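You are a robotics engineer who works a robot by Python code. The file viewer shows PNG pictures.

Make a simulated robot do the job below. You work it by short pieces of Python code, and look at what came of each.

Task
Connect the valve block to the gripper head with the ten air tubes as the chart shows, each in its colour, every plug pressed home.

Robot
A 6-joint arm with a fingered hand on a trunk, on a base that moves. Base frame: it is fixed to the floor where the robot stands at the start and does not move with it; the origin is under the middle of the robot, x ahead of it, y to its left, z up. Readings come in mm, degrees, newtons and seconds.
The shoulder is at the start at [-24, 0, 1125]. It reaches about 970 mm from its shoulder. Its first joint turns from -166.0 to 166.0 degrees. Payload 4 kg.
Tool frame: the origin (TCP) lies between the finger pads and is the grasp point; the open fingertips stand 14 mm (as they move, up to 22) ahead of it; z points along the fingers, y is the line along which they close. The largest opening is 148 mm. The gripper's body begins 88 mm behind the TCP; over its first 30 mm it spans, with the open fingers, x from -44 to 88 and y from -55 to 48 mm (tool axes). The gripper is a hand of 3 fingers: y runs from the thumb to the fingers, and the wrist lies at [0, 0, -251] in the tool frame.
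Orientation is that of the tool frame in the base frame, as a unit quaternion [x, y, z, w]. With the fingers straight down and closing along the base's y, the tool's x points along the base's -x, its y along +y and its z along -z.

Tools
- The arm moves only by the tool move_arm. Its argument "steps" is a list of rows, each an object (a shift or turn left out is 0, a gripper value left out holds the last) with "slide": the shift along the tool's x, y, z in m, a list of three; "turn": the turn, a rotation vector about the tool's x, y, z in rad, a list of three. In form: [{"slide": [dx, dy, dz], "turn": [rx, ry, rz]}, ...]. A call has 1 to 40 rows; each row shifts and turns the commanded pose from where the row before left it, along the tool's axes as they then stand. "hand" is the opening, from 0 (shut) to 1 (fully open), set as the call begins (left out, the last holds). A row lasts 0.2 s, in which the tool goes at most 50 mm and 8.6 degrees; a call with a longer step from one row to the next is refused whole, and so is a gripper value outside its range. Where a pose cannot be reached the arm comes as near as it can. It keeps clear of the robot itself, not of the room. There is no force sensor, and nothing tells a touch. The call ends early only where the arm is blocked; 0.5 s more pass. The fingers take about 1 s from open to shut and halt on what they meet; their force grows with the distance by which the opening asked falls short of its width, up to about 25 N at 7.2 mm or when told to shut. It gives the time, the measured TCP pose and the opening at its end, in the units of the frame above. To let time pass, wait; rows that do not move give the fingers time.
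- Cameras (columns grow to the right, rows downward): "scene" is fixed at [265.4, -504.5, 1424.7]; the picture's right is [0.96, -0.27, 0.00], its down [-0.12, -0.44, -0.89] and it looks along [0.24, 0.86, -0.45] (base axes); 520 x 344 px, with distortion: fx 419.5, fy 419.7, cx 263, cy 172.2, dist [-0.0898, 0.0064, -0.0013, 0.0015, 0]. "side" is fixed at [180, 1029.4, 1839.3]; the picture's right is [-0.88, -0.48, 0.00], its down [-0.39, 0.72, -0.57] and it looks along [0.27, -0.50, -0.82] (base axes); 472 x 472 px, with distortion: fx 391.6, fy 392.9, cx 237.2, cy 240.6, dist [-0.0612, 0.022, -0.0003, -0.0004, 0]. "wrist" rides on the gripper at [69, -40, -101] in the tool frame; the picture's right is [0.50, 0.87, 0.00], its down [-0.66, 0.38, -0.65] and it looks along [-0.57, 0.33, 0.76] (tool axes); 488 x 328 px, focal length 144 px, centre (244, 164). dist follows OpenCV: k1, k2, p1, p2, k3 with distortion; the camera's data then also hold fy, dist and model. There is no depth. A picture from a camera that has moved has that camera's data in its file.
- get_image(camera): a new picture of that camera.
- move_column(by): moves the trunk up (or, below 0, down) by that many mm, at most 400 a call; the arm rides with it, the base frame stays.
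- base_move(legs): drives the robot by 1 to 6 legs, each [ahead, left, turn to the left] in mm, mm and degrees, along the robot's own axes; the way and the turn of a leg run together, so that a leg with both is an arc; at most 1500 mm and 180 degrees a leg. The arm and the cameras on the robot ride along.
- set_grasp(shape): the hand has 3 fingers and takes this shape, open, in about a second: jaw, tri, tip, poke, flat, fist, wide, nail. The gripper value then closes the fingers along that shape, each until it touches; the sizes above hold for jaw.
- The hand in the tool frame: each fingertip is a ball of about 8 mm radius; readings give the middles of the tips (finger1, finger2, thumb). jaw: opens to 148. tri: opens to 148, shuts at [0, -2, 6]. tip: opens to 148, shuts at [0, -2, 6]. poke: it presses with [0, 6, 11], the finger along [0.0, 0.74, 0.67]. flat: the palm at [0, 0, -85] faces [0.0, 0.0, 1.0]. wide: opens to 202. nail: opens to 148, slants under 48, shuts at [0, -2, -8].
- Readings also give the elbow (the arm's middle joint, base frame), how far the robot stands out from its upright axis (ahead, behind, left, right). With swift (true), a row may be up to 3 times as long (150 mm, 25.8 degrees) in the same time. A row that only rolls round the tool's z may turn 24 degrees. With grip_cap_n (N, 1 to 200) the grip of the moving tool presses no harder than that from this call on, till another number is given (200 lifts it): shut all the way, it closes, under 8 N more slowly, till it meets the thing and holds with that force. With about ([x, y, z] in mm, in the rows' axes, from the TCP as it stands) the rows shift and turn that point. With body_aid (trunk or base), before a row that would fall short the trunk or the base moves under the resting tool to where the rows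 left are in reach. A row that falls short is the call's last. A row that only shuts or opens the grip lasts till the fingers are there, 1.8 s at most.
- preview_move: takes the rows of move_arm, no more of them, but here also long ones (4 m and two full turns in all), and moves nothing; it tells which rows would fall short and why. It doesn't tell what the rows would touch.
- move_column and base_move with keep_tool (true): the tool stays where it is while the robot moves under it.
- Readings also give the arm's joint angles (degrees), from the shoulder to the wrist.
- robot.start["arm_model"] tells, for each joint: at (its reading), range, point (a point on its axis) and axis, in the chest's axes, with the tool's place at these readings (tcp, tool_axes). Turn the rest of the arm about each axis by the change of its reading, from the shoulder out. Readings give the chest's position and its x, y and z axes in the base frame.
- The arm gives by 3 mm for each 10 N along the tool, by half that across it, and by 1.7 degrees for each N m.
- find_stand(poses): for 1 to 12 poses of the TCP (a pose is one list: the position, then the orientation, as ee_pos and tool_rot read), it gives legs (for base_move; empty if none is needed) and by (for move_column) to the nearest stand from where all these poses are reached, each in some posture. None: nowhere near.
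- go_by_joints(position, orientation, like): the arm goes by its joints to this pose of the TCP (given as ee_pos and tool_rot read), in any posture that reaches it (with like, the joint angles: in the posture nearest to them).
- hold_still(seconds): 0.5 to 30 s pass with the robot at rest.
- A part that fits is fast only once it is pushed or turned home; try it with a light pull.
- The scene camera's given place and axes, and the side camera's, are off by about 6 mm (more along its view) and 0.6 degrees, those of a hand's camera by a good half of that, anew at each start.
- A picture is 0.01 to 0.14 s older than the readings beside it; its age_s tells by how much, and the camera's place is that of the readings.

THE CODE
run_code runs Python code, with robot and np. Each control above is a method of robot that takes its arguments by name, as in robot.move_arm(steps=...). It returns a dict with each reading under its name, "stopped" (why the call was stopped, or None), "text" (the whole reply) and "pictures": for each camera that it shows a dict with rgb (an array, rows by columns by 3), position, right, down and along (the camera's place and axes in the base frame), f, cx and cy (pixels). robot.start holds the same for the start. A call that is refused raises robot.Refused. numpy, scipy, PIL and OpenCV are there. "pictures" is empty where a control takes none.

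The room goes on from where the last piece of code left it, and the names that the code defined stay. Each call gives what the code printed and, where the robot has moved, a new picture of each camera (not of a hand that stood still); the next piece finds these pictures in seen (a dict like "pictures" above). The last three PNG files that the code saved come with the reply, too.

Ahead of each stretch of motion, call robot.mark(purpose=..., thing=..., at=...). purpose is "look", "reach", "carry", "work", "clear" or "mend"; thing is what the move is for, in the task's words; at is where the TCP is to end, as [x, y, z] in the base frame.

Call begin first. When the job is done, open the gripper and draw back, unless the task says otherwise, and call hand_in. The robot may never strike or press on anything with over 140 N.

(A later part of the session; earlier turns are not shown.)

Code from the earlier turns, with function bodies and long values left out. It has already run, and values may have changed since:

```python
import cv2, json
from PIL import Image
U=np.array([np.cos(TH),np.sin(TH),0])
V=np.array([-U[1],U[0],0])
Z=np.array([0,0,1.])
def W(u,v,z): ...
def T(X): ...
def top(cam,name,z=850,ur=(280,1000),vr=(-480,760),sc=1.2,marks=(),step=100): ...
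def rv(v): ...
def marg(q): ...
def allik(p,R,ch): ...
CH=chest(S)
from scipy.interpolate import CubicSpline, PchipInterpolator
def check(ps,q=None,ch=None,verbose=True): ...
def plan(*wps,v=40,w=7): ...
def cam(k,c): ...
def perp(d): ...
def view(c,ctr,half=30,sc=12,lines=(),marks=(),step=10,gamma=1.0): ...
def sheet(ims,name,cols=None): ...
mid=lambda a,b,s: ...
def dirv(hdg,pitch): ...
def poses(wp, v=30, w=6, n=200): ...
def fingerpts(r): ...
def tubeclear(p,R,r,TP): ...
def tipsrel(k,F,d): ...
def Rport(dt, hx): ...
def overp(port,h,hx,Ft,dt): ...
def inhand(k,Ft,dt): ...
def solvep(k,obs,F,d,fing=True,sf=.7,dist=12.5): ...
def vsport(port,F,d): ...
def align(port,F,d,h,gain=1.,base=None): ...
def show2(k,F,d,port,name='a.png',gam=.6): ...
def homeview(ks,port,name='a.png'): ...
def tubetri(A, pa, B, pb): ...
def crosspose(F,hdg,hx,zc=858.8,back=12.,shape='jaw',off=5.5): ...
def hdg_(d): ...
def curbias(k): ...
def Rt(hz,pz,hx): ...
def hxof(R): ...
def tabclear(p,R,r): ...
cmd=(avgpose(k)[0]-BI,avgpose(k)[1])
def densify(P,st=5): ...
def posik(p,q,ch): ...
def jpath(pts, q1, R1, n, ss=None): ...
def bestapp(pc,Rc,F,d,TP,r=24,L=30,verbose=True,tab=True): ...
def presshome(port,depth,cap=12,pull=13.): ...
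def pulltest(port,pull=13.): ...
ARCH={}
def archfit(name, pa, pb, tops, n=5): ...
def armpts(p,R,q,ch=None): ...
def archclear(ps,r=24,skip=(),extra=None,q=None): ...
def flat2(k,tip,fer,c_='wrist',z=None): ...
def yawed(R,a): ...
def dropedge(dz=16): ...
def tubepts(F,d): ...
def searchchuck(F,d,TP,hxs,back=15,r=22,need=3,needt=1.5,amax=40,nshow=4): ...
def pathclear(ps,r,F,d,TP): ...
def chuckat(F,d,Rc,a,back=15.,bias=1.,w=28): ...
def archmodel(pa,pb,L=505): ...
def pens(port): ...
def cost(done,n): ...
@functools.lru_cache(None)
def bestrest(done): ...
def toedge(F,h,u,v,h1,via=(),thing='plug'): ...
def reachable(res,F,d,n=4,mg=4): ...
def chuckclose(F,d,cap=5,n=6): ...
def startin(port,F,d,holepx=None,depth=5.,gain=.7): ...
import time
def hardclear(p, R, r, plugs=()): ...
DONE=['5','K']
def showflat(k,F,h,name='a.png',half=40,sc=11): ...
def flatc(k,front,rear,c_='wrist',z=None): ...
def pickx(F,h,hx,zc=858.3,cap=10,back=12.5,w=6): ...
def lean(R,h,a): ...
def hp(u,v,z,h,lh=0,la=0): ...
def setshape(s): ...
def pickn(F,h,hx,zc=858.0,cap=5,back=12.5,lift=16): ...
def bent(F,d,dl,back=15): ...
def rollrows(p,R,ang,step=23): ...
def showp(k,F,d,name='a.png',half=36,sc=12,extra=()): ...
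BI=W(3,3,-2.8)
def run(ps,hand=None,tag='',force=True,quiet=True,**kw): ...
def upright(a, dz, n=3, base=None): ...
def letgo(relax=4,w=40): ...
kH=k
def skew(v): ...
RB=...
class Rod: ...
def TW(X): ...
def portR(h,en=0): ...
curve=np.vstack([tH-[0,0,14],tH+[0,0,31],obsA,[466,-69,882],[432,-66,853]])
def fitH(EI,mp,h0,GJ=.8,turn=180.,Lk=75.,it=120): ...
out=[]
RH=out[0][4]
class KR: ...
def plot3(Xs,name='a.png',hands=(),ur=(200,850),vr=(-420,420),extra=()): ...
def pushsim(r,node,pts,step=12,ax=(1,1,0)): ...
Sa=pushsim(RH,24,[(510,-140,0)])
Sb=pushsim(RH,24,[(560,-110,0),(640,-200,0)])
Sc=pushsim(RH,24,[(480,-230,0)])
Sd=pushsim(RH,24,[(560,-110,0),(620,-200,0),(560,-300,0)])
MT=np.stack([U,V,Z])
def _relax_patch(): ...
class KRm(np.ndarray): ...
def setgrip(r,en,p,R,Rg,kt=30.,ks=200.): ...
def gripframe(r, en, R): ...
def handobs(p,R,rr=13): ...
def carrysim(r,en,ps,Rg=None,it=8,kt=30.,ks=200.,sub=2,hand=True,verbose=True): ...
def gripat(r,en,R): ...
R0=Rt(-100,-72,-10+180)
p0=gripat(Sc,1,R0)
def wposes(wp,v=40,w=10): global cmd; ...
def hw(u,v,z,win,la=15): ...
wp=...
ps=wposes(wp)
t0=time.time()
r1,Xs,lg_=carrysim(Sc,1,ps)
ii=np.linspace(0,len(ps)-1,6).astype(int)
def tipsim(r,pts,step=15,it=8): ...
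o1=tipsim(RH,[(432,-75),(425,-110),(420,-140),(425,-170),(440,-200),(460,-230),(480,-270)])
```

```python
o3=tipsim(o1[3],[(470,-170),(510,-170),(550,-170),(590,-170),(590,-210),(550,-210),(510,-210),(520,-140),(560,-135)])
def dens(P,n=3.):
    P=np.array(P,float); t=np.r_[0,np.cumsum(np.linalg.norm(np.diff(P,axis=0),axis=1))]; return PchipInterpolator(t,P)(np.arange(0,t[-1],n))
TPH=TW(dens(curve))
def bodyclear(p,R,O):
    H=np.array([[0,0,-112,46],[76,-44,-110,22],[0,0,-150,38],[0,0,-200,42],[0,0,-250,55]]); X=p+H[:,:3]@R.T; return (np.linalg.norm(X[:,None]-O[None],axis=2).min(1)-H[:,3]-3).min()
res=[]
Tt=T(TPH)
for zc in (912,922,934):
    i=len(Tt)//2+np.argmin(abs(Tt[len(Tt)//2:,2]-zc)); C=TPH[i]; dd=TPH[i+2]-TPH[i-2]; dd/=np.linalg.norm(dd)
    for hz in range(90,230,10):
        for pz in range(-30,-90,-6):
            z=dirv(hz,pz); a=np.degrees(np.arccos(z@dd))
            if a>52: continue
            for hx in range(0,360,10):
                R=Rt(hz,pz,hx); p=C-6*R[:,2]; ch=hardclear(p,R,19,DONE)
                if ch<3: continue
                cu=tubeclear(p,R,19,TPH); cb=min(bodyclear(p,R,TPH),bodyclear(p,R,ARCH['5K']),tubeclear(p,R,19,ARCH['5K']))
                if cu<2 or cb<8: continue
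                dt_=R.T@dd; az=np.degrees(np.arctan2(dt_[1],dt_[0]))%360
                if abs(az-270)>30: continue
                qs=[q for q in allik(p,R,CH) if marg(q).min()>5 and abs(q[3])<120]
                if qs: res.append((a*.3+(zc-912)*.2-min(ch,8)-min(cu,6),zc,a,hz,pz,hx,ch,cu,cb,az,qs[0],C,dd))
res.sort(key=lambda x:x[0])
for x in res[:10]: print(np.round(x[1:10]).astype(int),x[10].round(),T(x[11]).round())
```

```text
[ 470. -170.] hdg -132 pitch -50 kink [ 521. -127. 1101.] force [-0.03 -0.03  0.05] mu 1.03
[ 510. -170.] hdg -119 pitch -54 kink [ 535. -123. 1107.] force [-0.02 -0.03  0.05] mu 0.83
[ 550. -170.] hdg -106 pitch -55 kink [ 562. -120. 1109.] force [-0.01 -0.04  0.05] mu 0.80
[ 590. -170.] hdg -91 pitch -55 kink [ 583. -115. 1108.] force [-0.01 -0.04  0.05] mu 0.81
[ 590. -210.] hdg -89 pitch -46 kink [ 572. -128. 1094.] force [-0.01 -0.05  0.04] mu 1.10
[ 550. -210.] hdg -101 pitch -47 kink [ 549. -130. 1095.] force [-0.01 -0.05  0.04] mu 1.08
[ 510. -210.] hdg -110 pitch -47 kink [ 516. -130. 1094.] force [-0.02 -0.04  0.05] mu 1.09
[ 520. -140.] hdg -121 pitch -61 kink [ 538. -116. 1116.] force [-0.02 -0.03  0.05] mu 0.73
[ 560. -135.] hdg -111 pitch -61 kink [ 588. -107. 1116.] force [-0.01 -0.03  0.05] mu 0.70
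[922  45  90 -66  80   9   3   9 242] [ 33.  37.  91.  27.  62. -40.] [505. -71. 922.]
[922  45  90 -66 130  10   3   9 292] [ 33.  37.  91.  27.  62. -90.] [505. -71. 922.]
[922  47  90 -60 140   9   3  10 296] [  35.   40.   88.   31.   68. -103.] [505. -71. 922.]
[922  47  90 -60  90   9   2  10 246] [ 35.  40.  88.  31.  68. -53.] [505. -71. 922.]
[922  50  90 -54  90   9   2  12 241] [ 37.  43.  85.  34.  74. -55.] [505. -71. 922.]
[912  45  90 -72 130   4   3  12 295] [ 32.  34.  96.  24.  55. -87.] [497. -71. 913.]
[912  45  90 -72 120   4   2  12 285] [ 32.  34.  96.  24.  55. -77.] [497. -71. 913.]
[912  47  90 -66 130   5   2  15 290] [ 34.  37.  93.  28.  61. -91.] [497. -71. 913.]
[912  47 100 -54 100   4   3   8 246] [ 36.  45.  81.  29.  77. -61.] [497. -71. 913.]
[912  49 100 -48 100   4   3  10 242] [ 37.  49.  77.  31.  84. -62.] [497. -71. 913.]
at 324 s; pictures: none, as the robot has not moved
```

```python
def chucks(F,d,TP,azs=(270,),daz=25,amax=32,back=15,r=19,nshow=4,plugs=None,others=None,needb=3,reach=True,ch=None):
    # end-on grips on a standing or hanging plug; TP = its own tube
    plugs=DONE if plugs is None else plugs; O=np.vstack(list(ARCH.values())) if others is None else others; C=F-back*d; res=[]; e1,e2=perp(d)
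    for a in range(12,amax+1,4):
        for ph in range(0,360,15):
            z=d*np.cos(np.radians(a))+np.sin(np.radians(a))*(e1*np.cos(np.radians(ph))+e2*np.sin(np.radians(ph)))
            w_=d-(d@z)*z; w_/=np.linalg.norm(w_)
            for az0 in azs:
                for az in range(az0-daz,az0+daz+1,max(daz//2,1)):
                    x=rv(-z*np.radians(az))@w_; R=np.stack([x,np.cross(z,x),z],1); p=C-6*z
                    hc=hardclear(p,R,r,plugs)
                    if hc<2.5: continue
                    cu=tubeclear(p,R,r,TP); cb=bodyclear(p,R,TP); co=min(bodyclear(p,R,O),tubeclear(p,R,r,O))
                    if cu<1 or cb<needb: continue
                    res.append((a+.08*abs(az-az0)-.25*min(hc,8)-.25*min(cu,8)-.2*min(cb,20)-.2*min(co,15),a,hdg_(z),np.degrees(np.arcsin(z[2])),hxof(R),hc,cu,cb,co,az,R))
    res.sort(key=lambda x:x[0]); out=[]; print('obl hz pz hx | hard tube body arch | az  q')
    for x in res[:150]:
        qs=[q for q in allik(C-6*x[-1][:,2],x[-1],ch or CH) if marg(q).min()>4 and abs(q[3])<125] if reach else [np.zeros(1)]
        if qs: out.append(x); print(np.round(x[1:10]).astype(int),qs[0].round())
        if len(out)>=nshow: break
    return out
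def rodplug(r,en=1):
    X=r.X(); dd=r.R[-1][:,2] if en else -r.R[0][:,2]; tip=X[-1] if en else X[0]; return TW(tip-14*dd),TW(dd),TW(dens(X[1:-1]))
for o in (o3[0],o3[1],o3[2],o3[7]):
    F_,d_,TP_=rodplug(o); print(T(F_).round(),round(hdg_(d_))); chucks(F_,d_,TP_)
```

```text
[ 476. -163.  867.] 228
obl hz pz hx | hard tube body arch | az  q
[ 24 197 -39 233  11   4   4  52 269] [  19.   65.   53.  -26.   98. -156.]
[ 24 202 -35 237  11   6   6  45 257] [  17.   66.   53.  -30.  100. -157.]
[ 24 197 -39 221  11   4   4  53 257] [  19.   65.   53.  -26.   98. -144.]
[ 24 202 -35 225  10   5   6  45 245] [  17.   66.   53.  -30.  100. -145.]
[ 514. -163.  867.] 241
obl hz pz hx | hard tube body arch | az  q
[ 24 227 -32 296   3   8   8  21 269] [ 11.  61.  64. -44.  87. 162.]
[ 24 208 -43 247  12   4   4  45 269] [  16.   63.   53.  -29.   93. -165.]
[ 24 220 -35 291   4   7   7  32 281] [ 13.  63.  59. -39.  91. 160.]
[ 24 208 -43 235  13   4   4  49 257] [  16.   63.   53.  -29.   93. -153.]
[ 552. -162.  868.] 254
obl hz pz hx | hard tube body arch | az  q
[ 24 226 -39 288   8   5   5  37 281] [ 12.  63.  55. -40.  87. 165.]
[ 24 226 -39 252   8   5   5  37 245] [  12.   63.   55.  -40.   87. -159.]
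[ 24 226 -39 300   7   5   5  37 293] [ 12.  63.  55. -40.  87. 153.]
[ 24 221 -44 284   9   4   4  48 293] [ 14.  63.  52. -34.  88. 163.]
[ 524. -134.  868.] 239
obl hz pz hx | hard tube body arch | az  q
[ 24 224 -39 306   7   7   7  14 281] [ 10.  59.  65. -38.  86. 149.]
[ 24 216 -42 290   6   6   6  19 281] [ 12.  61.  59. -33.  89. 159.]
[ 24 224 -39 294   3   7   7  11 269] [ 10.  59.  65. -38.  86. 161.]
[ 24 224 -39 318   7   7   7  14 293] [ 10.  59.  65. -38.  86. 137.]
at 324 s; pictures: none, as the robot has not moved
```

```python
RH.obs=np.c_[dens(T(ARCH['5K']),4),np.full(len(dens(T(ARCH['5K']),4)),8.)]
oL=tipsim(RH,[(400,-100,30),(360,-20,70),(360,100,70),(400,200,80),(470,290,70),(480,300),(560,300),(610,250),(610,200),(610,150),(610,200,70),(510,190,56),(500,130,56),(580,170,110),(700,175,91)],step=18,it=7)
plot3([oL[i].X() for i in (1,3,5,8,11,14)]);
def freesim(r,n=25):
    r=r.copy()
    for _ in range(n): r.relax(8)
    X=r.X(); dd=r.R[-1][:,2]; print('free: tip',X[-1].round(),'hdg %.0f pitch %.0f'%(np.degrees(np.arctan2(dd[1],dd[0])),np.degrees(np.arcsin(dd[2]))),'kink',X[14].round(),'step %.2f'%r.step); return r
for i in (5,6,8,11): freesim(oL[i])
oE=tipsim(RH,[(400,-100,20),(310,-120,10),(300,-120,-50)]); fe=freesim(oE[-1])
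```

```text
[ 400. -100.] hdg -173 pitch -30 kink [ 582. -145. 1068.] force [-0.07 -0.02  0.05] mu 1.38
[360. -20.] hdg 166 pitch -24 kink [ 518. -123. 1106.] force [-0.08  0.01  0.06] mu 1.43
[360. 100.] hdg 138 pitch -45 kink [ 463.  -19. 1167.] force [-0.01  0.    0.09] mu 0.09
[400. 200.] hdg 93 pitch -20 kink [ 385.  -30. 1103.] force [-0.01  0.01  0.09] mu 0.19
[470. 290.] hdg 73 pitch -9 kink [ 348.   66. 1043.] force [-0.01  0.03  0.08] mu 0.44
[480. 300.] hdg 64 pitch -42 kink [ 376.  132. 1064.] force [-0.01 -0.06  0.08] mu 0.77
[560. 300.] hdg 53 pitch -39 kink [ 417.  175. 1067.] force [0.01 0.02 0.04] mu 0.62
[610. 250.] hdg 38 pitch -33 kink [ 423.  183. 1053.] force [-0.    0.02  0.07] mu 0.36
[610. 200.] hdg 22 pitch -39 kink [ 413.  169. 1058.] force [0.02 0.02 0.04] mu 0.67
[610. 150.] hdg 8 pitch -39 kink [ 402.  160. 1052.] force [0.02 0.01 0.04] mu 0.58
[610. 200.] hdg 29 pitch -10 kink [ 367.  113. 1039.] force [0.01 0.02 0.08] mu 0.33
[510. 190.] hdg 58 pitch -14 kink [ 350.   -9. 1040.] force [-0.    0.01  0.08] mu 0.17
[500. 130.] hdg 67 pitch -17 kink [ 397.  -95. 1055.] force [-0.01 -0.01  0.09] mu 0.13
[580. 170.] hdg 37 pitch 1 kink [ 349.   22. 1036.] force [0.01 0.01 0.08] mu 0.20
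[700. 175.] hdg 8 pitch -4 kink [ 438.  191. 1037.] force [0.04 0.02 0.08] mu 0.51
free: tip [479. 303. 853.] hdg 68 pitch -42 kink [ 391.  147. 1076.] step 0.01
free: tip [558. 297. 853.] hdg 52 pitch -42 kink [ 426.  179. 1075.] step 0.00
free: tip [605. 194. 853.] hdg 20 pitch -41 kink [ 413.  168. 1062.] step 0.01
free: tip [510. 188. 908.] hdg 58 pitch -14 kink [ 349.  -11. 1035.] step 0.00
[ 400. -100.] hdg -174 pitch -30 kink [ 579. -151. 1058.] force [-0.07 -0.02  0.05] mu 1.52
[ 310. -120.] hdg -129 pitch -41 kink [ 379.   -3. 1112.] force [-0.02 -0.01  0.08] mu 0.34
[ 300. -120.] hdg -122 pitch -43 kink [ 336.   30. 1045.] force [-0.03 -0.02  0.06] mu 0.58
free: tip [319. -74. 771.] hdg -146 pitch -76 kink [ 354.  -47. 1060.] step 0.08
at 324 s; pictures: a.png
```

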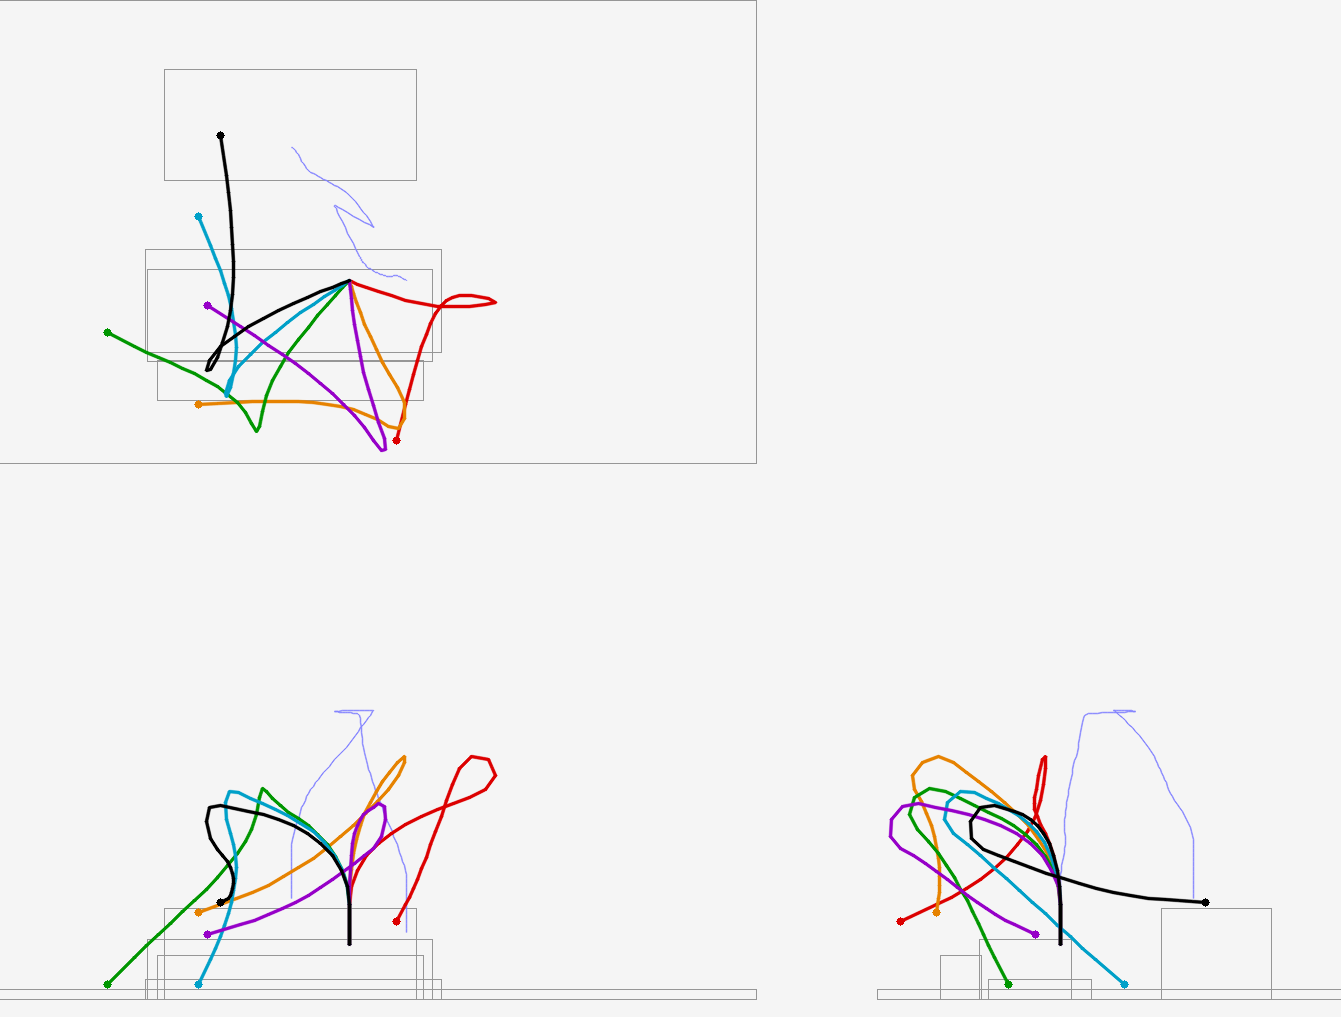

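```python
def tubecarry(r,node,ps,it=8,sub=2,verbose=True):
    r=r.copy(); log=[]; Xs=[]
    for (pa,Ra),(pb,Rb) in zip([ps[0]]+ps[:-1],ps):
        for t in np.arange(1,sub+1)/sub:
            p=pa+(pb-pa)*t; R=mid(Ra,Rb,t); tg=T(p+6*R[:,2]); ho=handobs(p,R,11); r.hand=ho[np.linalg.norm(ho[:,:3]-tg,axis=1)>32]
            def pin(X,G,K): G[node]+=.2*(X[node]-tg); K[node]+=.2*np.eye(3)
            r.relax(it,extra=pin)
        X=r.X(); dd=X[node+1]-X[node-1]; dd=(MT@R).T@dd/np.linalg.norm(dd); log.append((np.degrees(np.arccos(dd[2])),np.degrees(np.arctan2(dd[1],dd[0]))%360,X[-1,2])); Xs.append(X)
    log=np.array(log); r.hand=None
    if verbose: print('obl',log[:,0].round().astype(int)); print('az ',log[:,1].round().astype(int)); print('tip z',log[:,2].round().astype(int))
    return r,Xs,log
def hc(u,v,z,hz,pz,hx=None):
    R=Rt(hz,pz,hz-90 if hx is None else hx); return (W(u,v,z)-6*R[:,2],R)
wp=[hc(499,-71,915,95,-66,108),hc(470,-100,945,140,-64,90),hc(420,-85,975,163,-60,74),hc(385,-10,1000,148,-58),hc(390,100,1005,115,-57),hc(425,200,990,85,-57),hc(470,255,945,70,-60),hc(478,262,908,68,-64)]
ps=wposes(wp,v=36,w=7.5); r1,Xs,lg_=tubecarry(RH,25,ps); r2=freesim(r1)
print(archclear(ps,12,q=np.array([33,37,91,27,62,-65.]))); check(ps,q=np.array([33,37,91,27,62,-65.]))
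ii=np.linspace(0,len(ps)-1,5).astype(int); plot3([Xs[i] for i in ii]+[r2.X()],hands=[ps[i] for i in ii]);
```

```text
obl [41 36 28 29 29 28 23 23 21 19 18 18 18 18 18 18 18 18 18 18 18 18 19 23]
az  [267 263 243 224 223 223 222 223 244 277 299 307 308 306 302 297 293 289 284 279 279 281 282 279]
tip z [853 853 853 859 871 884 894 909 925 935 939 941 942 943 944 944 942 939 934 923 905 876 854 852]
free: tip [507. 319. 853.] hdg 64 pitch -36 kink [ 398.  163. 1063.] step 0.01
[17, 18, 23, 30, 35, 39, 45, 55, 69, 73, 72, 70, 72, 75, 80, 86, 93, 99, 107, 114, 119, 126, 130, 132]
rows 24 ik True margin 19 maxdq 9 min|j5| 26 clear 10 head:fing q [ -4.  22. 125.  61.  26.  61.]
at 324 s; pictures: a.png
```

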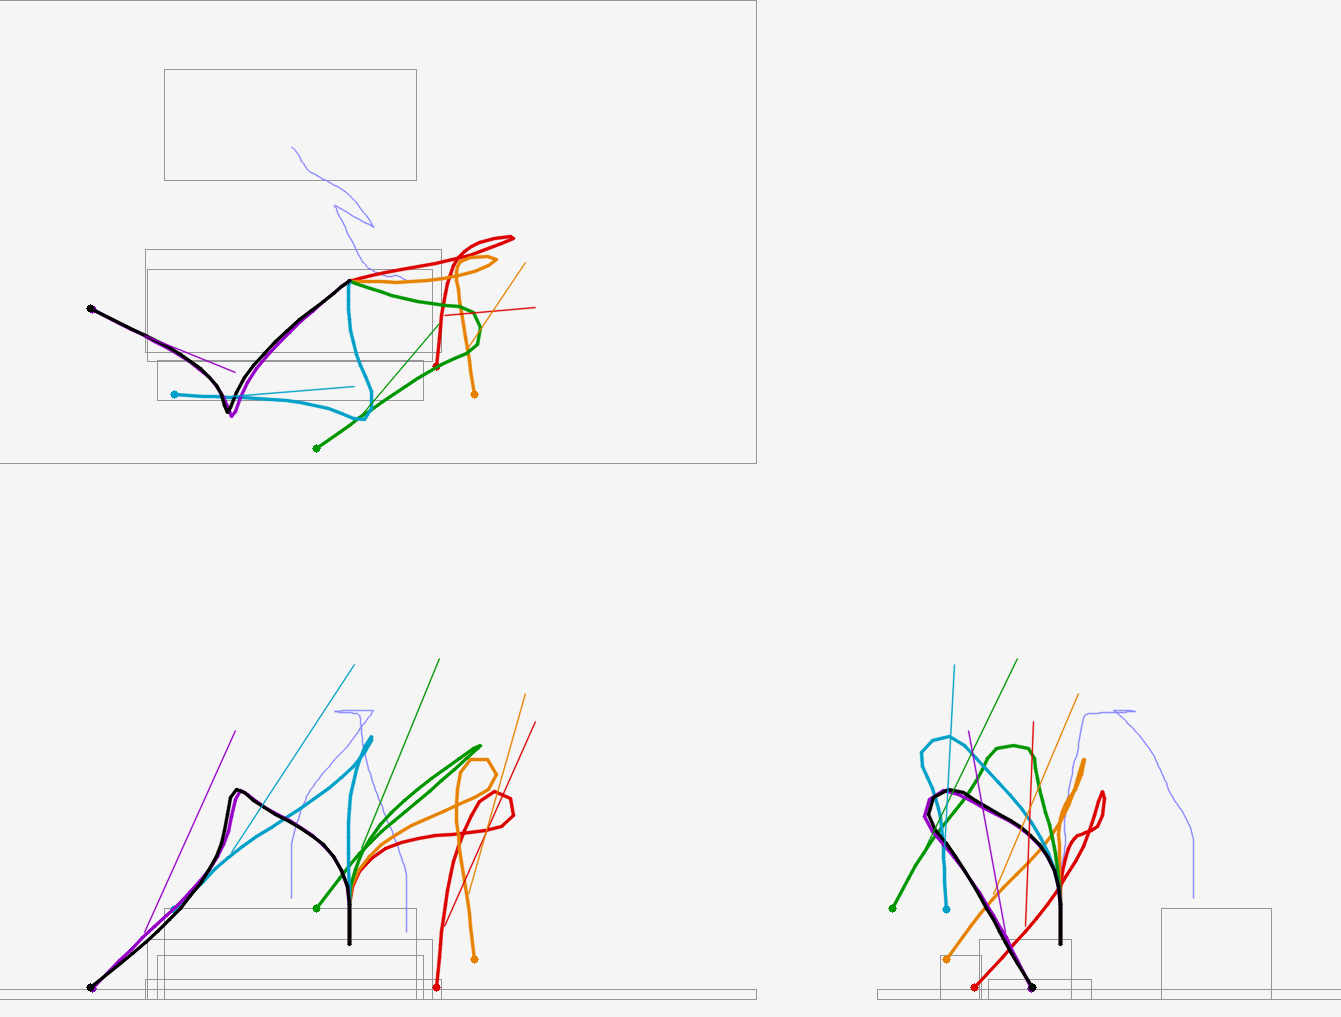

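```python
cd=cam(kH,'side')
sheet([top(cd,None,z=853,ur=(300,1040),vr=(130,700),sc=1.6,step=50)],'a.png',1)
```

```text
at 324 s; pictures: a.png
```

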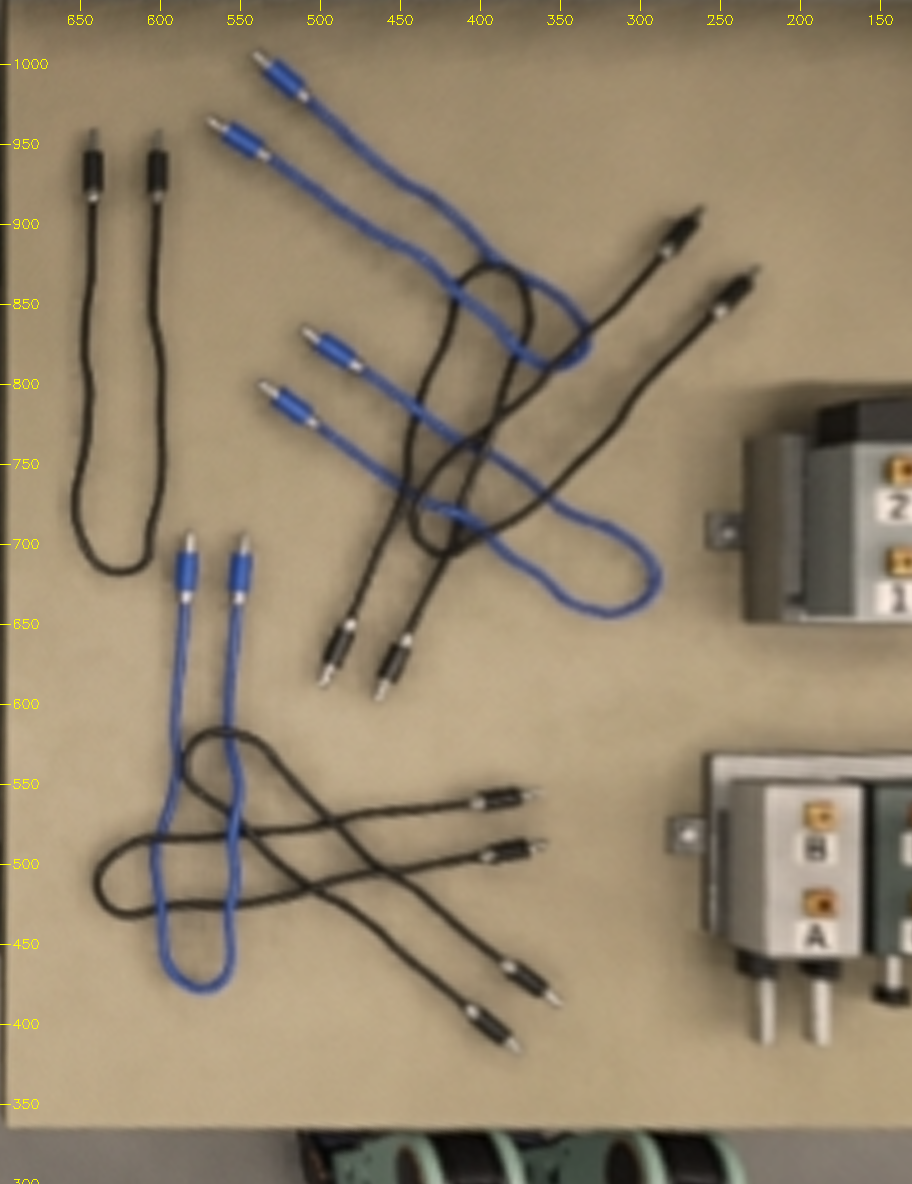

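```python
def appdir(pc,Rc,TP,r=21,L=32,plugs=None,PLp=None):
    plugs=DONE if plugs is None else plugs; res=[]; O=np.vstack(list(ARCH.values()))
    for h in range(0,360,15):
        for pt in range(-10,91,10):
            a=dirv(h,pt); qs=[pc+a*t for t in np.arange(4,L+1,4)]
            c3=[min(hardclear(q,Rc,r,plugs) for q in qs),min(tubeclear(q,Rc,r,TP) for q in qs),min(bodyclear(q,Rc,TP) for q in qs)+3,99 if PLp is None else min(tubeclear(q,Rc,r,PLp)-3.5 for q in qs),min(min(tubeclear(q,Rc,r,O),bodyclear(q,Rc,O)) for q in qs[::3])+8]
            res.append((min(c3)+.05*min(tubeclear(qs[-1],Rc,r,TP),20),h,pt,*c3))
    res.sort(reverse=True); print(np.round(res[:2],1)); return dirv(res[0][1],res[0][2])
i=len(Tt)//2+np.argmin(abs(Tt[len(Tt)//2:,2]-918)); C=TPH[i]; print(T(C))
Rc=Rt(92,-66,108); pc=C-6*Rc[:,2]
print(hardclear(pc,Rc,21,DONE),tubeclear(pc,Rc,21,TPH),bodyclear(pc,Rc,TPH))
a=appdir(pc,Rc,TPH)
pre=pc+a*26-BI
ps=poses([(W(425,-10,1035),Rt(150,-82,45)),(W(440,-75,985),Rt(100,-70,92)),(pre+a*14,Rc),(pre,Rc)],v=34,w=8)
print([int(min(tubeclear(p,R,21,TPH),bodyclear(p,R,TPH))) for p,R in ps],archclear(ps,21),[int(hardclear(p,R,21,DONE)) for p,R in ps]); check(ps)
```

```text
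[501.14 -70.94 917.14]
7.135330361235347 3.0200609371870772 10.00940472142603
[[  7.3 210.   30.    9.7   6.4  16.7  99.   26.6]
 [  7.3 225.   50.   10.4   6.5  15.9  99.   25.7]]
[74, 74, 74, 74, 75, 73, 71, 68, 67, 66, 65, 65, 65, 53, 37, 24, 17] [32, 36, 41, 47, 51, 54, 55, 56, 57, 59, 62, 66, 69, 70, 64, 51, 43] [109, 110, 112, 114, 116, 114, 108, 102, 97, 88, 80, 71, 63, 54, 43, 30, 26]
rows 17 ik True margin 35 maxdq 12 min|j5| 58 clear 58 head:fing q [ 36.  35.  94.  26.  63. -70.]
at 324 s; pictures: none, as the robot has not moved
```

```python
robot.mark(purpose='reach',thing='blue tube 4-H, near its free plug',at=[float(x) for x in pc])
k=run(ps,hand=26/148,tag='preT'); print('bias',T(curbias(k)).round(1))
cw=cam(k,'wrist'); cs=cam(k,'scene')
sheet([view(cw,(240,140),75,6,[cw.proj(TPH[len(TPH)*3//4:])],gamma=.7),view(cs,(270,235),45,10,[cs.proj(TPH)],gamma=.7)],'a.png',2)
```

```text
t=327.9 stop: None TCP(uvz) [481.58 -85.06 936.1 ] err(uvz) [ 2.86  2.58 -2.32] rot [ 0.1  -0.11 -0.38] w 25.8 [[18.4, 10.2, 5.6], [-16.6, 9.8, 6.1], [0.2, -21.6, 6.0]] q [ 36.  35.  94.  26.  63. -69.]
bias [ 3.   2.  -2.2]
at 328 s; pictures: scene, wrist, side, a.png
```

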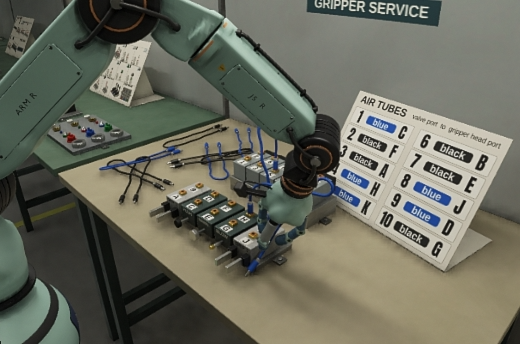

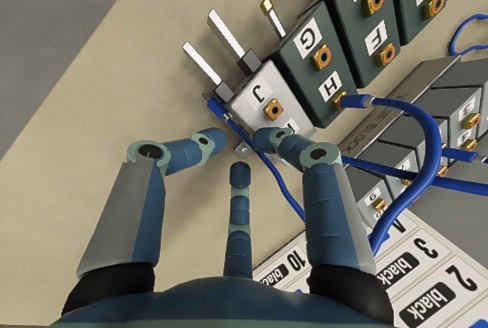

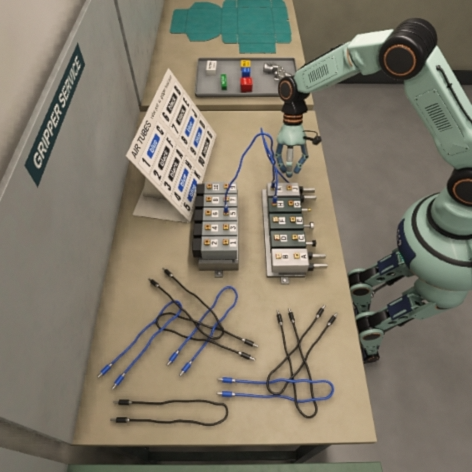

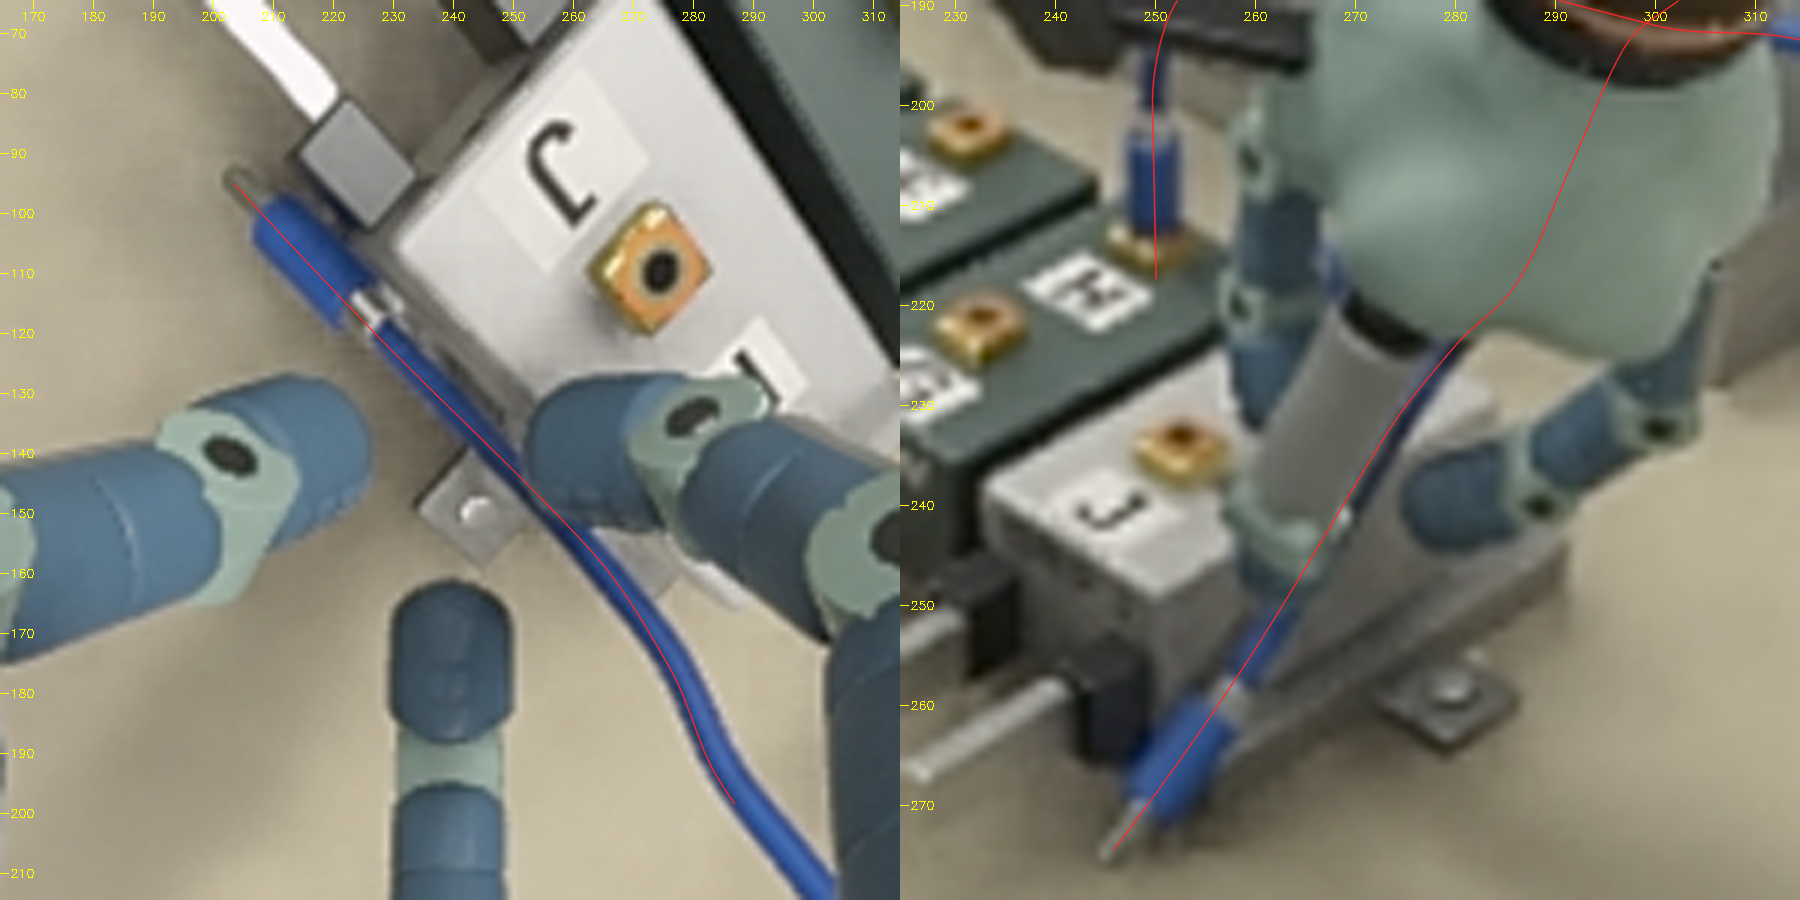

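```python
BI=W(3,2.3,-2.3)
k=run(plan((pc-BI,Rc),v=9),tag='atT'); kA=k
k=run([cmd]*3,hand=0,tag='cage',grip_cap_n=4)
sheet([view(cam(kk,'wrist'),(240,150),45,9,gamma=.7) for kk in (kA,k)],'a.png',2)
```

```text
t=329.4 stop: None TCP(uvz) [500.44 -73.74 922.9 ] err(uvz) [ 2.21  1.95 -2.02] rot [ 0.13  0.03 -0.25] w 25.8 [[18.4, 10.2, 5.6], [-16.6, 9.8, 6.1], [0.2, -21.6, 6.0]] q [ 33.  37.  92.  27.  62. -68.]
t=331.0 stop: None TCP(uvz) [500.44 -73.74 923.  ] err(uvz) [ 2.21  1.95 -1.92] rot [ 0.13  0.03 -0.25] w 0.0 [[8.6, 3.9, 8.5], [-10.4, 5.1, 8.0], [0.4, -8.3, 6.7]] q [ 33.  37.  92.  27.  62. -68.]
at 331 s; pictures: scene, wrist, side, a.png
```

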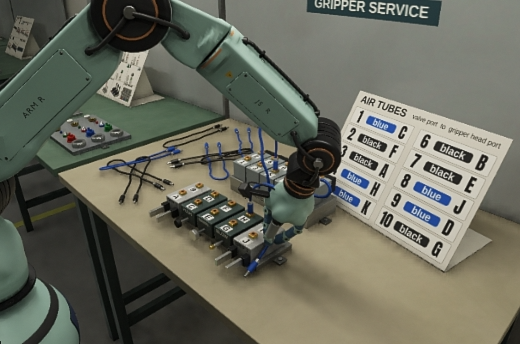

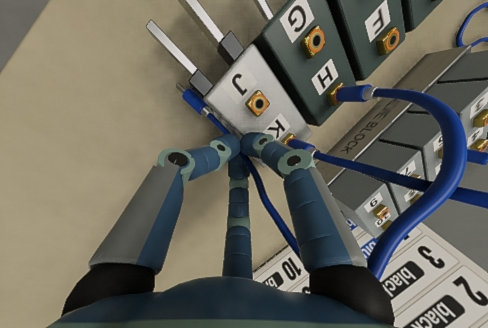

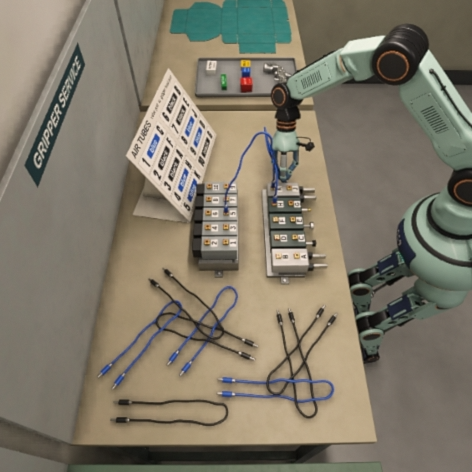

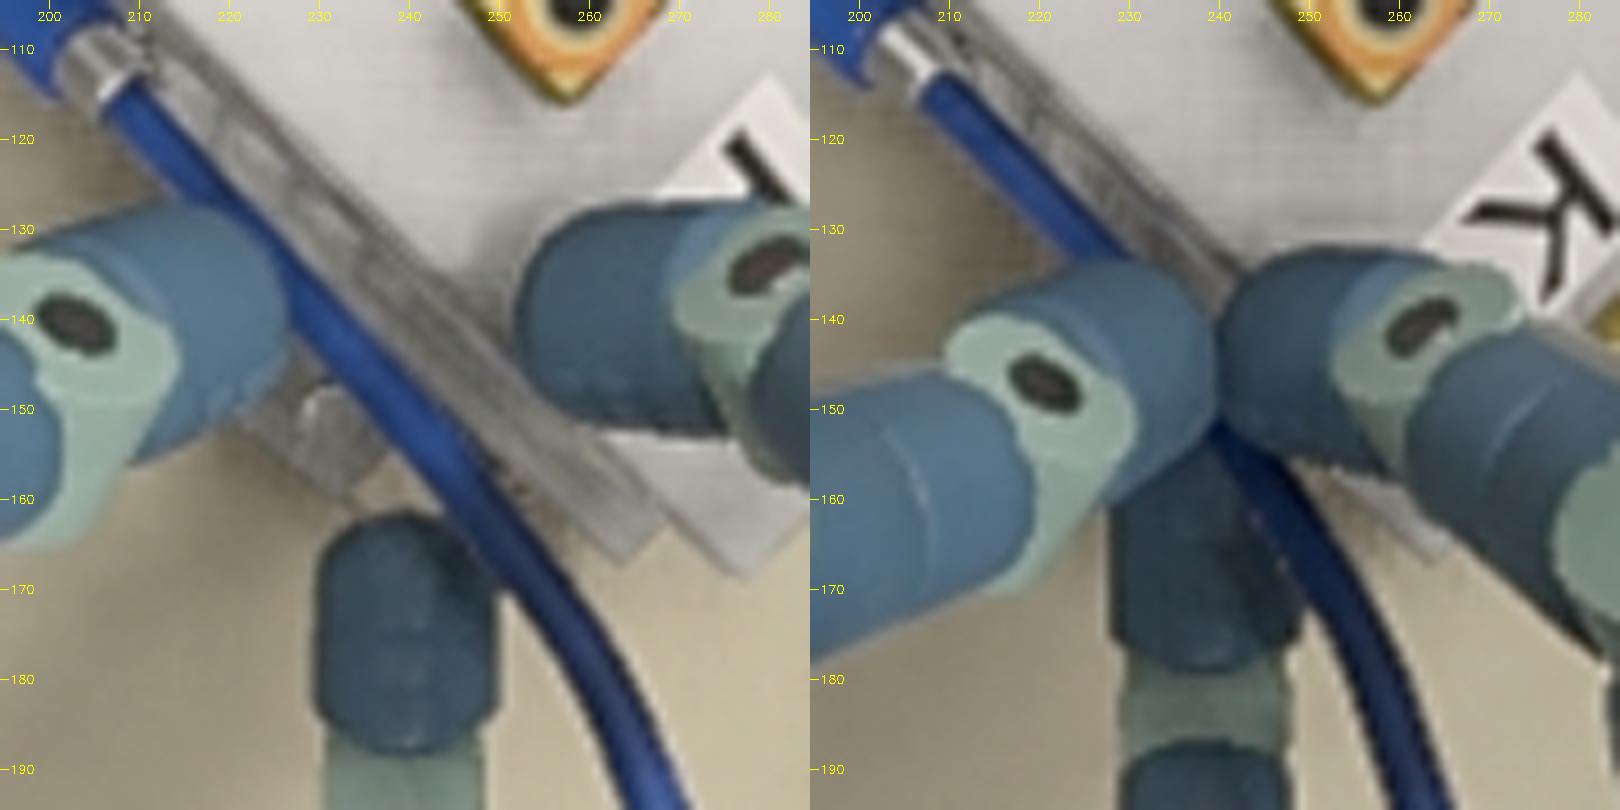

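```python
def hcb(*a): p,R=hc(*a); return (p-BI,R)
wp=[hcb(478,-100,950,135,-64,92),hcb(425,-88,985,160,-61,74),hcb(390,-10,1010,148,-58),hcb(400,100,1020,115,-58),hcb(450,200,1015,82,-58),hcb(525,262,975,60,-60),hcb(562,280,928,52,-62),hcb(568,284,912,50,-62)]
ps=poses(wp,v=38,w=7.8); r1,Xs,lg_=tubecarry(RH,24,[(p+BI,R) for p,R in [cmd]+ps]); r2=freesim(r1)
print(archclear(ps,12),[int(hardclear(p+BI,R,20,DONE)) for p,R in ps]); check(ps)
F_,d_,TP_=rodplug(r2); chucks(F_,d_,TP_)
ii=np.linspace(0,len(ps)-1,5).astype(int); plot3([Xs[i] for i in ii]+[r2.X()],hands=[ps[i] for i in ii]);
```

```text
obl [44 41 32 29 24 23 20 16 16 16 16 16 16 16 16 16 16 16 16 17 17 17 17 17 22 25]
az  [273 271 261 241 218 219 241 272 281 302 319 319 318 318 316 312 308 304 297 290 288 287 287 289 280 277]
tip z [851 853 853 853 856 871 886 899 913 922 928 932 935 936 938 938 938 937 936 934 924 908 886 857 850 851]
free: tip [612. 317. 853.] hdg 51 pitch -29 kink [ 450.  207. 1047.] step 0.00
[21, 28, 35, 40, 44, 50, 61, 73, 76, 74, 71, 73, 77, 84, 88, 92, 97, 102, 108, 113, 115, 118, 122, 122, 121] [14, 22, 31, 41, 48, 55, 64, 78, 91, 99, 101, 103, 104, 104, 102, 100, 96, 91, 87, 76, 61, 43, 23, 16, 16]
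rows 25 ik True margin 24 maxdq 9 min|j5| 20 clear 22 head:fing q [ -8.  26. 114.  60.  20.  83.]
obl hz pz hx | hard tube body arch | az  q
at 331 s; pictures: a.png
```

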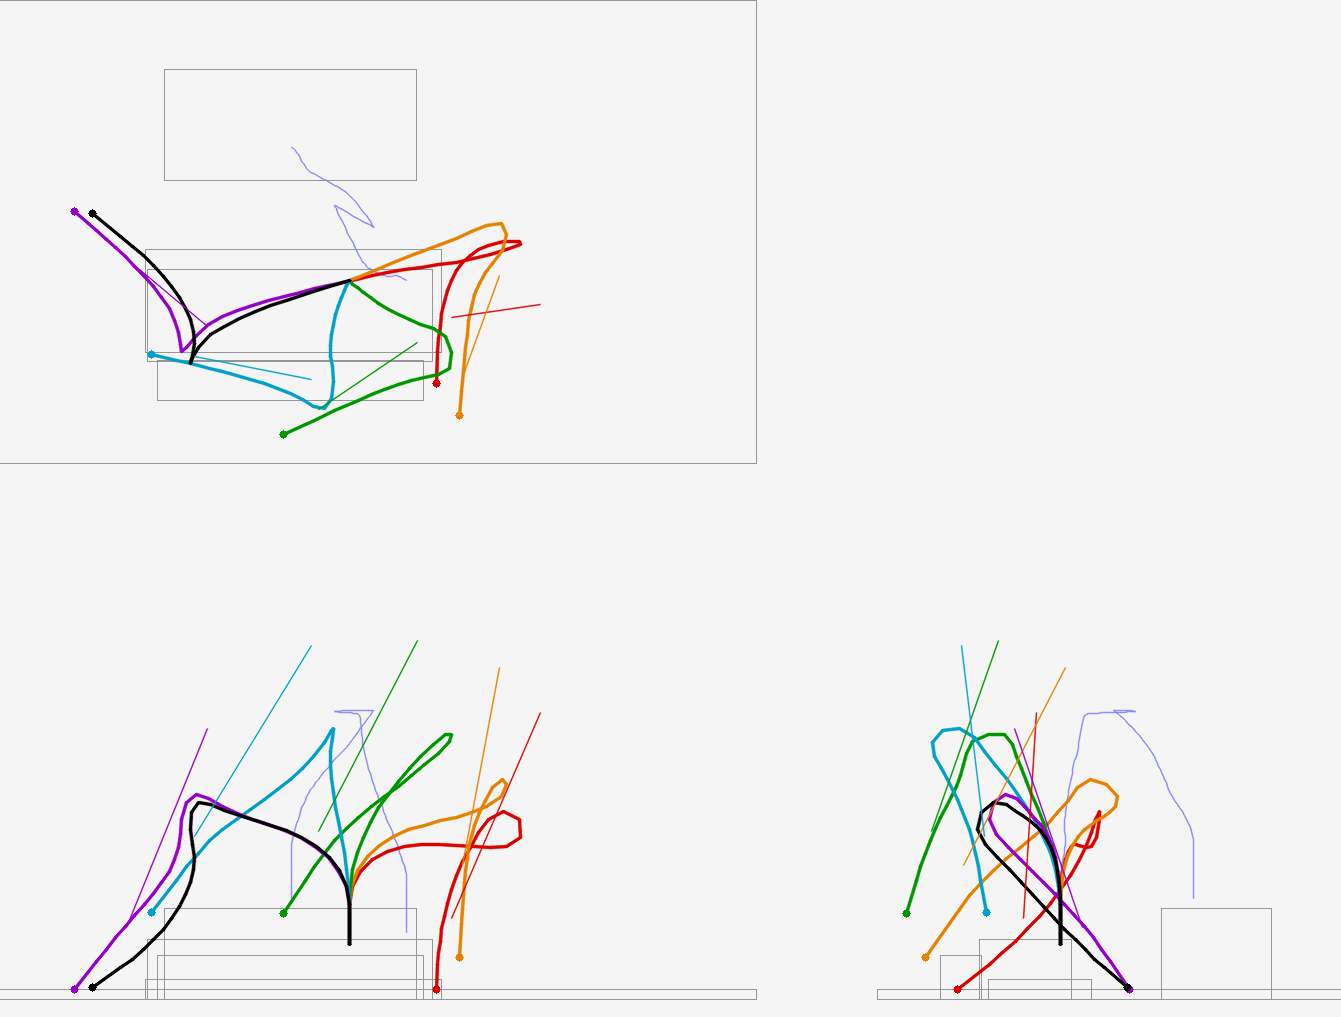

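```python
base_wp=[hcb(478,-100,950,135,-64,92),hcb(425,-88,985,160,-61,74),hcb(390,-10,1010,148,-58),hcb(392,100,1020,115,-58)]
r0,_,_=tubecarry(RH,24,[(p+BI,R) for p,R in [cmd]+poses(base_wp,v=38,w=7.8)],verbose=False)
for nm,wp2 in (('A',[hcb(415,200,1000,90,-60),hcb(435,262,950,78,-64),hcb(440,270,918,76,-64)]),('B',[hcb(385,190,1000,100,-60),hcb(380,245,950,95,-64),hcb(380,250,918,95,-64)]),('C',[hcb(460,170,1015,70,-60),hcb(560,200,985,35,-64),hcb(588,205,935,28,-68),hcb(590,205,922,28,-68)])):
    ps=wposes([base_wp[-1]]+wp2,v=30,w=7.8); r1,Xs,lg_=tubecarry(r0,24,[(p+BI,R) for p,R in ps],verbose=False); print(nm,'hard',min(int(hardclear(p+BI,R,17,DONE)) for p,R in ps),'tip',Xs[-1][-1].round()); r2=freesim(r1,15)
    F_,d_,TP_=rodplug(r2); chucks(F_,d_,TP_,r=17,needb=-12,amax=36,nshow=2)
```

```text
A hard 0 tip [458. 346. 851.]
free: tip [460. 330. 853.] hdg 78 pitch -26 kink [ 371.  142. 1040.] step 0.11
obl hz pz hx | hard tube body arch | az  q
B hard 33 tip [377. 327. 851.]
free: tip [387. 303. 853.] hdg 94 pitch -26 kink [ 349.  100. 1041.] step 0.18
obl hz pz hx | hard tube body arch | az  q
C hard 13 tip [643. 222. 840.]
free: tip [640. 220. 853.] hdg 22 pitch -26 kink [ 419.  190. 1024.] step 0.03
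obl hz pz hx | hard tube body arch | az  q
at 331 s; pictures: none, as the robot has not moved
```

```python
print(r0.X()[-1].round())
for pts in ([(365,240,60),(362,250)],[(365,200,60),(360,200)],[(400,250,70),(440,290,40),(450,295)],[(400,250,70),(520,290,70),(570,280)],[(420,200,80),(600,150,80),(612,150)]):
    o=tipsim(r0,pts,step=18,it=7)[-1]; r2=freesim(o,10); F_,d_,TP_=rodplug(r2); chucks(F_,d_,TP_,r=17,needb=-12,amax=36,nshow=2)
```

```text
[380. 163. 938.]
[365. 240.] hdg 98 pitch -14 kink [ 350.   -6. 1055.] force [-0.02  0.02  0.08] mu 0.38
[362. 250.] hdg 98 pitch -25 kink [ 337.   28. 1030.] force [-0.02  0.03  0.07] mu 0.53
free: tip [374. 232. 853.] hdg 95 pitch -27 kink [ 339.   15. 1032.] step 0.02
obl hz pz hx | hard tube body arch | az  q
[ 32  95 -59   4   3   5   5 118 269] [  8.  26. 133.  60.  37.  22.]
[ 36  95 -63   4   3   8  13 126 269] [  6.  25. 134.  58.  33.  26.]
[365. 200.] hdg 100 pitch -18 kink [ 366.  -41. 1067.] force [-0.02  0.01  0.08] mu 0.27
[360. 200.] hdg 100 pitch -28 kink [ 346.  -21. 1037.] force [-0.02  0.02  0.07] mu 0.37
free: tip [365. 195. 853.] hdg 98 pitch -29 kink [ 347.  -25. 1036.] step 0.02
obl hz pz hx | hard tube body arch | az  q
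[ 32  98 -61   7   4   6   6 109 269] [ 13.  26. 133.  52.  38.  22.]
[ 36  98 -65   7   4   8  13 117 269] [ 11.  24. 134.  50.  34.  26.]
[400. 250.] hdg 89 pitch -11 kink [ 349.    2. 1052.] force [-0.01  0.02  0.08] mu 0.35
[440. 290.] hdg 80 pitch -15 kink [ 344.   64. 1033.] force [-0.01  0.04  0.07] mu 0.50
[450. 295.] hdg 78 pitch -32 kink [ 356.  104. 1044.] force [-0.01  0.04  0.03] mu 1.19
free: tip [451. 290. 853.] hdg 77 pitch -36 kink [ 364.  113. 1058.] step 0.03
obl hz pz hx | hard tube body arch | az  q
[400. 250.] hdg 89 pitch -11 kink [ 349.    2. 1052.] force [-0.01  0.02  0.08] mu 0.35
[520. 290.] hdg 62 pitch -8 kink [ 355.   93. 1036.] force [0.   0.04 0.08] mu 0.45
[570. 280.] hdg 46 pitch -52 kink [ 432.  174. 1083.] force [ 0.01 -0.01 -0.02] mu -0.71
free: tip [565. 282. 856.] hdg 54 pitch -54 kink [ 460.  181. 1101.] step 0.20
obl hz pz hx | hard tube body arch | az  q
[420. 200.] hdg 86 pitch -12 kink [ 371.  -51. 1061.] force [-0.01  0.01  0.08] mu 0.20
[600. 150.] hdg 26 pitch -6 kink [ 348.   54. 1028.] force [0.01 0.01 0.08] mu 0.25
[612. 150.] hdg 9 pitch -39 kink [ 394.  154. 1043.] force [0.03 0.01 0.03] mu 0.97
free: tip [608. 147. 853.] hdg 7 pitch -41 kink [ 406.  162. 1056.] step 0.01
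obl hz pz hx | hard tube body arch | az  q
at 331 s; pictures: none, as the robot has not moved
```

```python
wp=[hcb(478,-100,950,135,-64,92),hcb(425,-88,985,160,-61,74),hcb(390,-10,1010,148,-58),hcb(400,100,1020,115,-59),hcb(450,200,1018,82,-61),hcb(528,258,985,60,-64),hcb(566,278,945,52,-66),hcb(570,281,935,50,-66)]
ps=poses(wp,v=38,w=7.8)
robot.mark(purpose='carry',thing='blue tube 4-H, free end round to the valve side',at=[float(x) for x in ps[-1][0]])
k=run(ps,tag='tubecarry',quiet=False); print('bias',T(curbias(k)).round(1))
cw=cam(k,'wrist'); cs=cam(k,'scene'); cd=cam(k,'side')
sheet([view(cw,(240,130),60,7,gamma=.7),view(cd,(265,250),70,6)],'a.png',2)
```

```text
rows 24 ik True margin 24 maxdq 11 min|j5| 23 clear 45 head:fing q [ -9.  24. 111.  38.  23. 105.]
t=336.2 stop: None TCP(uvz) [569.2  278.47 942.5 ] err(uvz) [ 3.76  1.64 -0.28] rot [-0.02 -0.02 -0.21] w 0.0 [[8.6, 3.9, 8.5], [-10.4, 5.1, 8.0], [0.3, -6.8, 6.5]] q [ -9.  25. 110.  38.  24. 106.]
bias [ 3.9  1.5 -1.1]
at 336 s; pictures: scene, wrist, side, a.png
```

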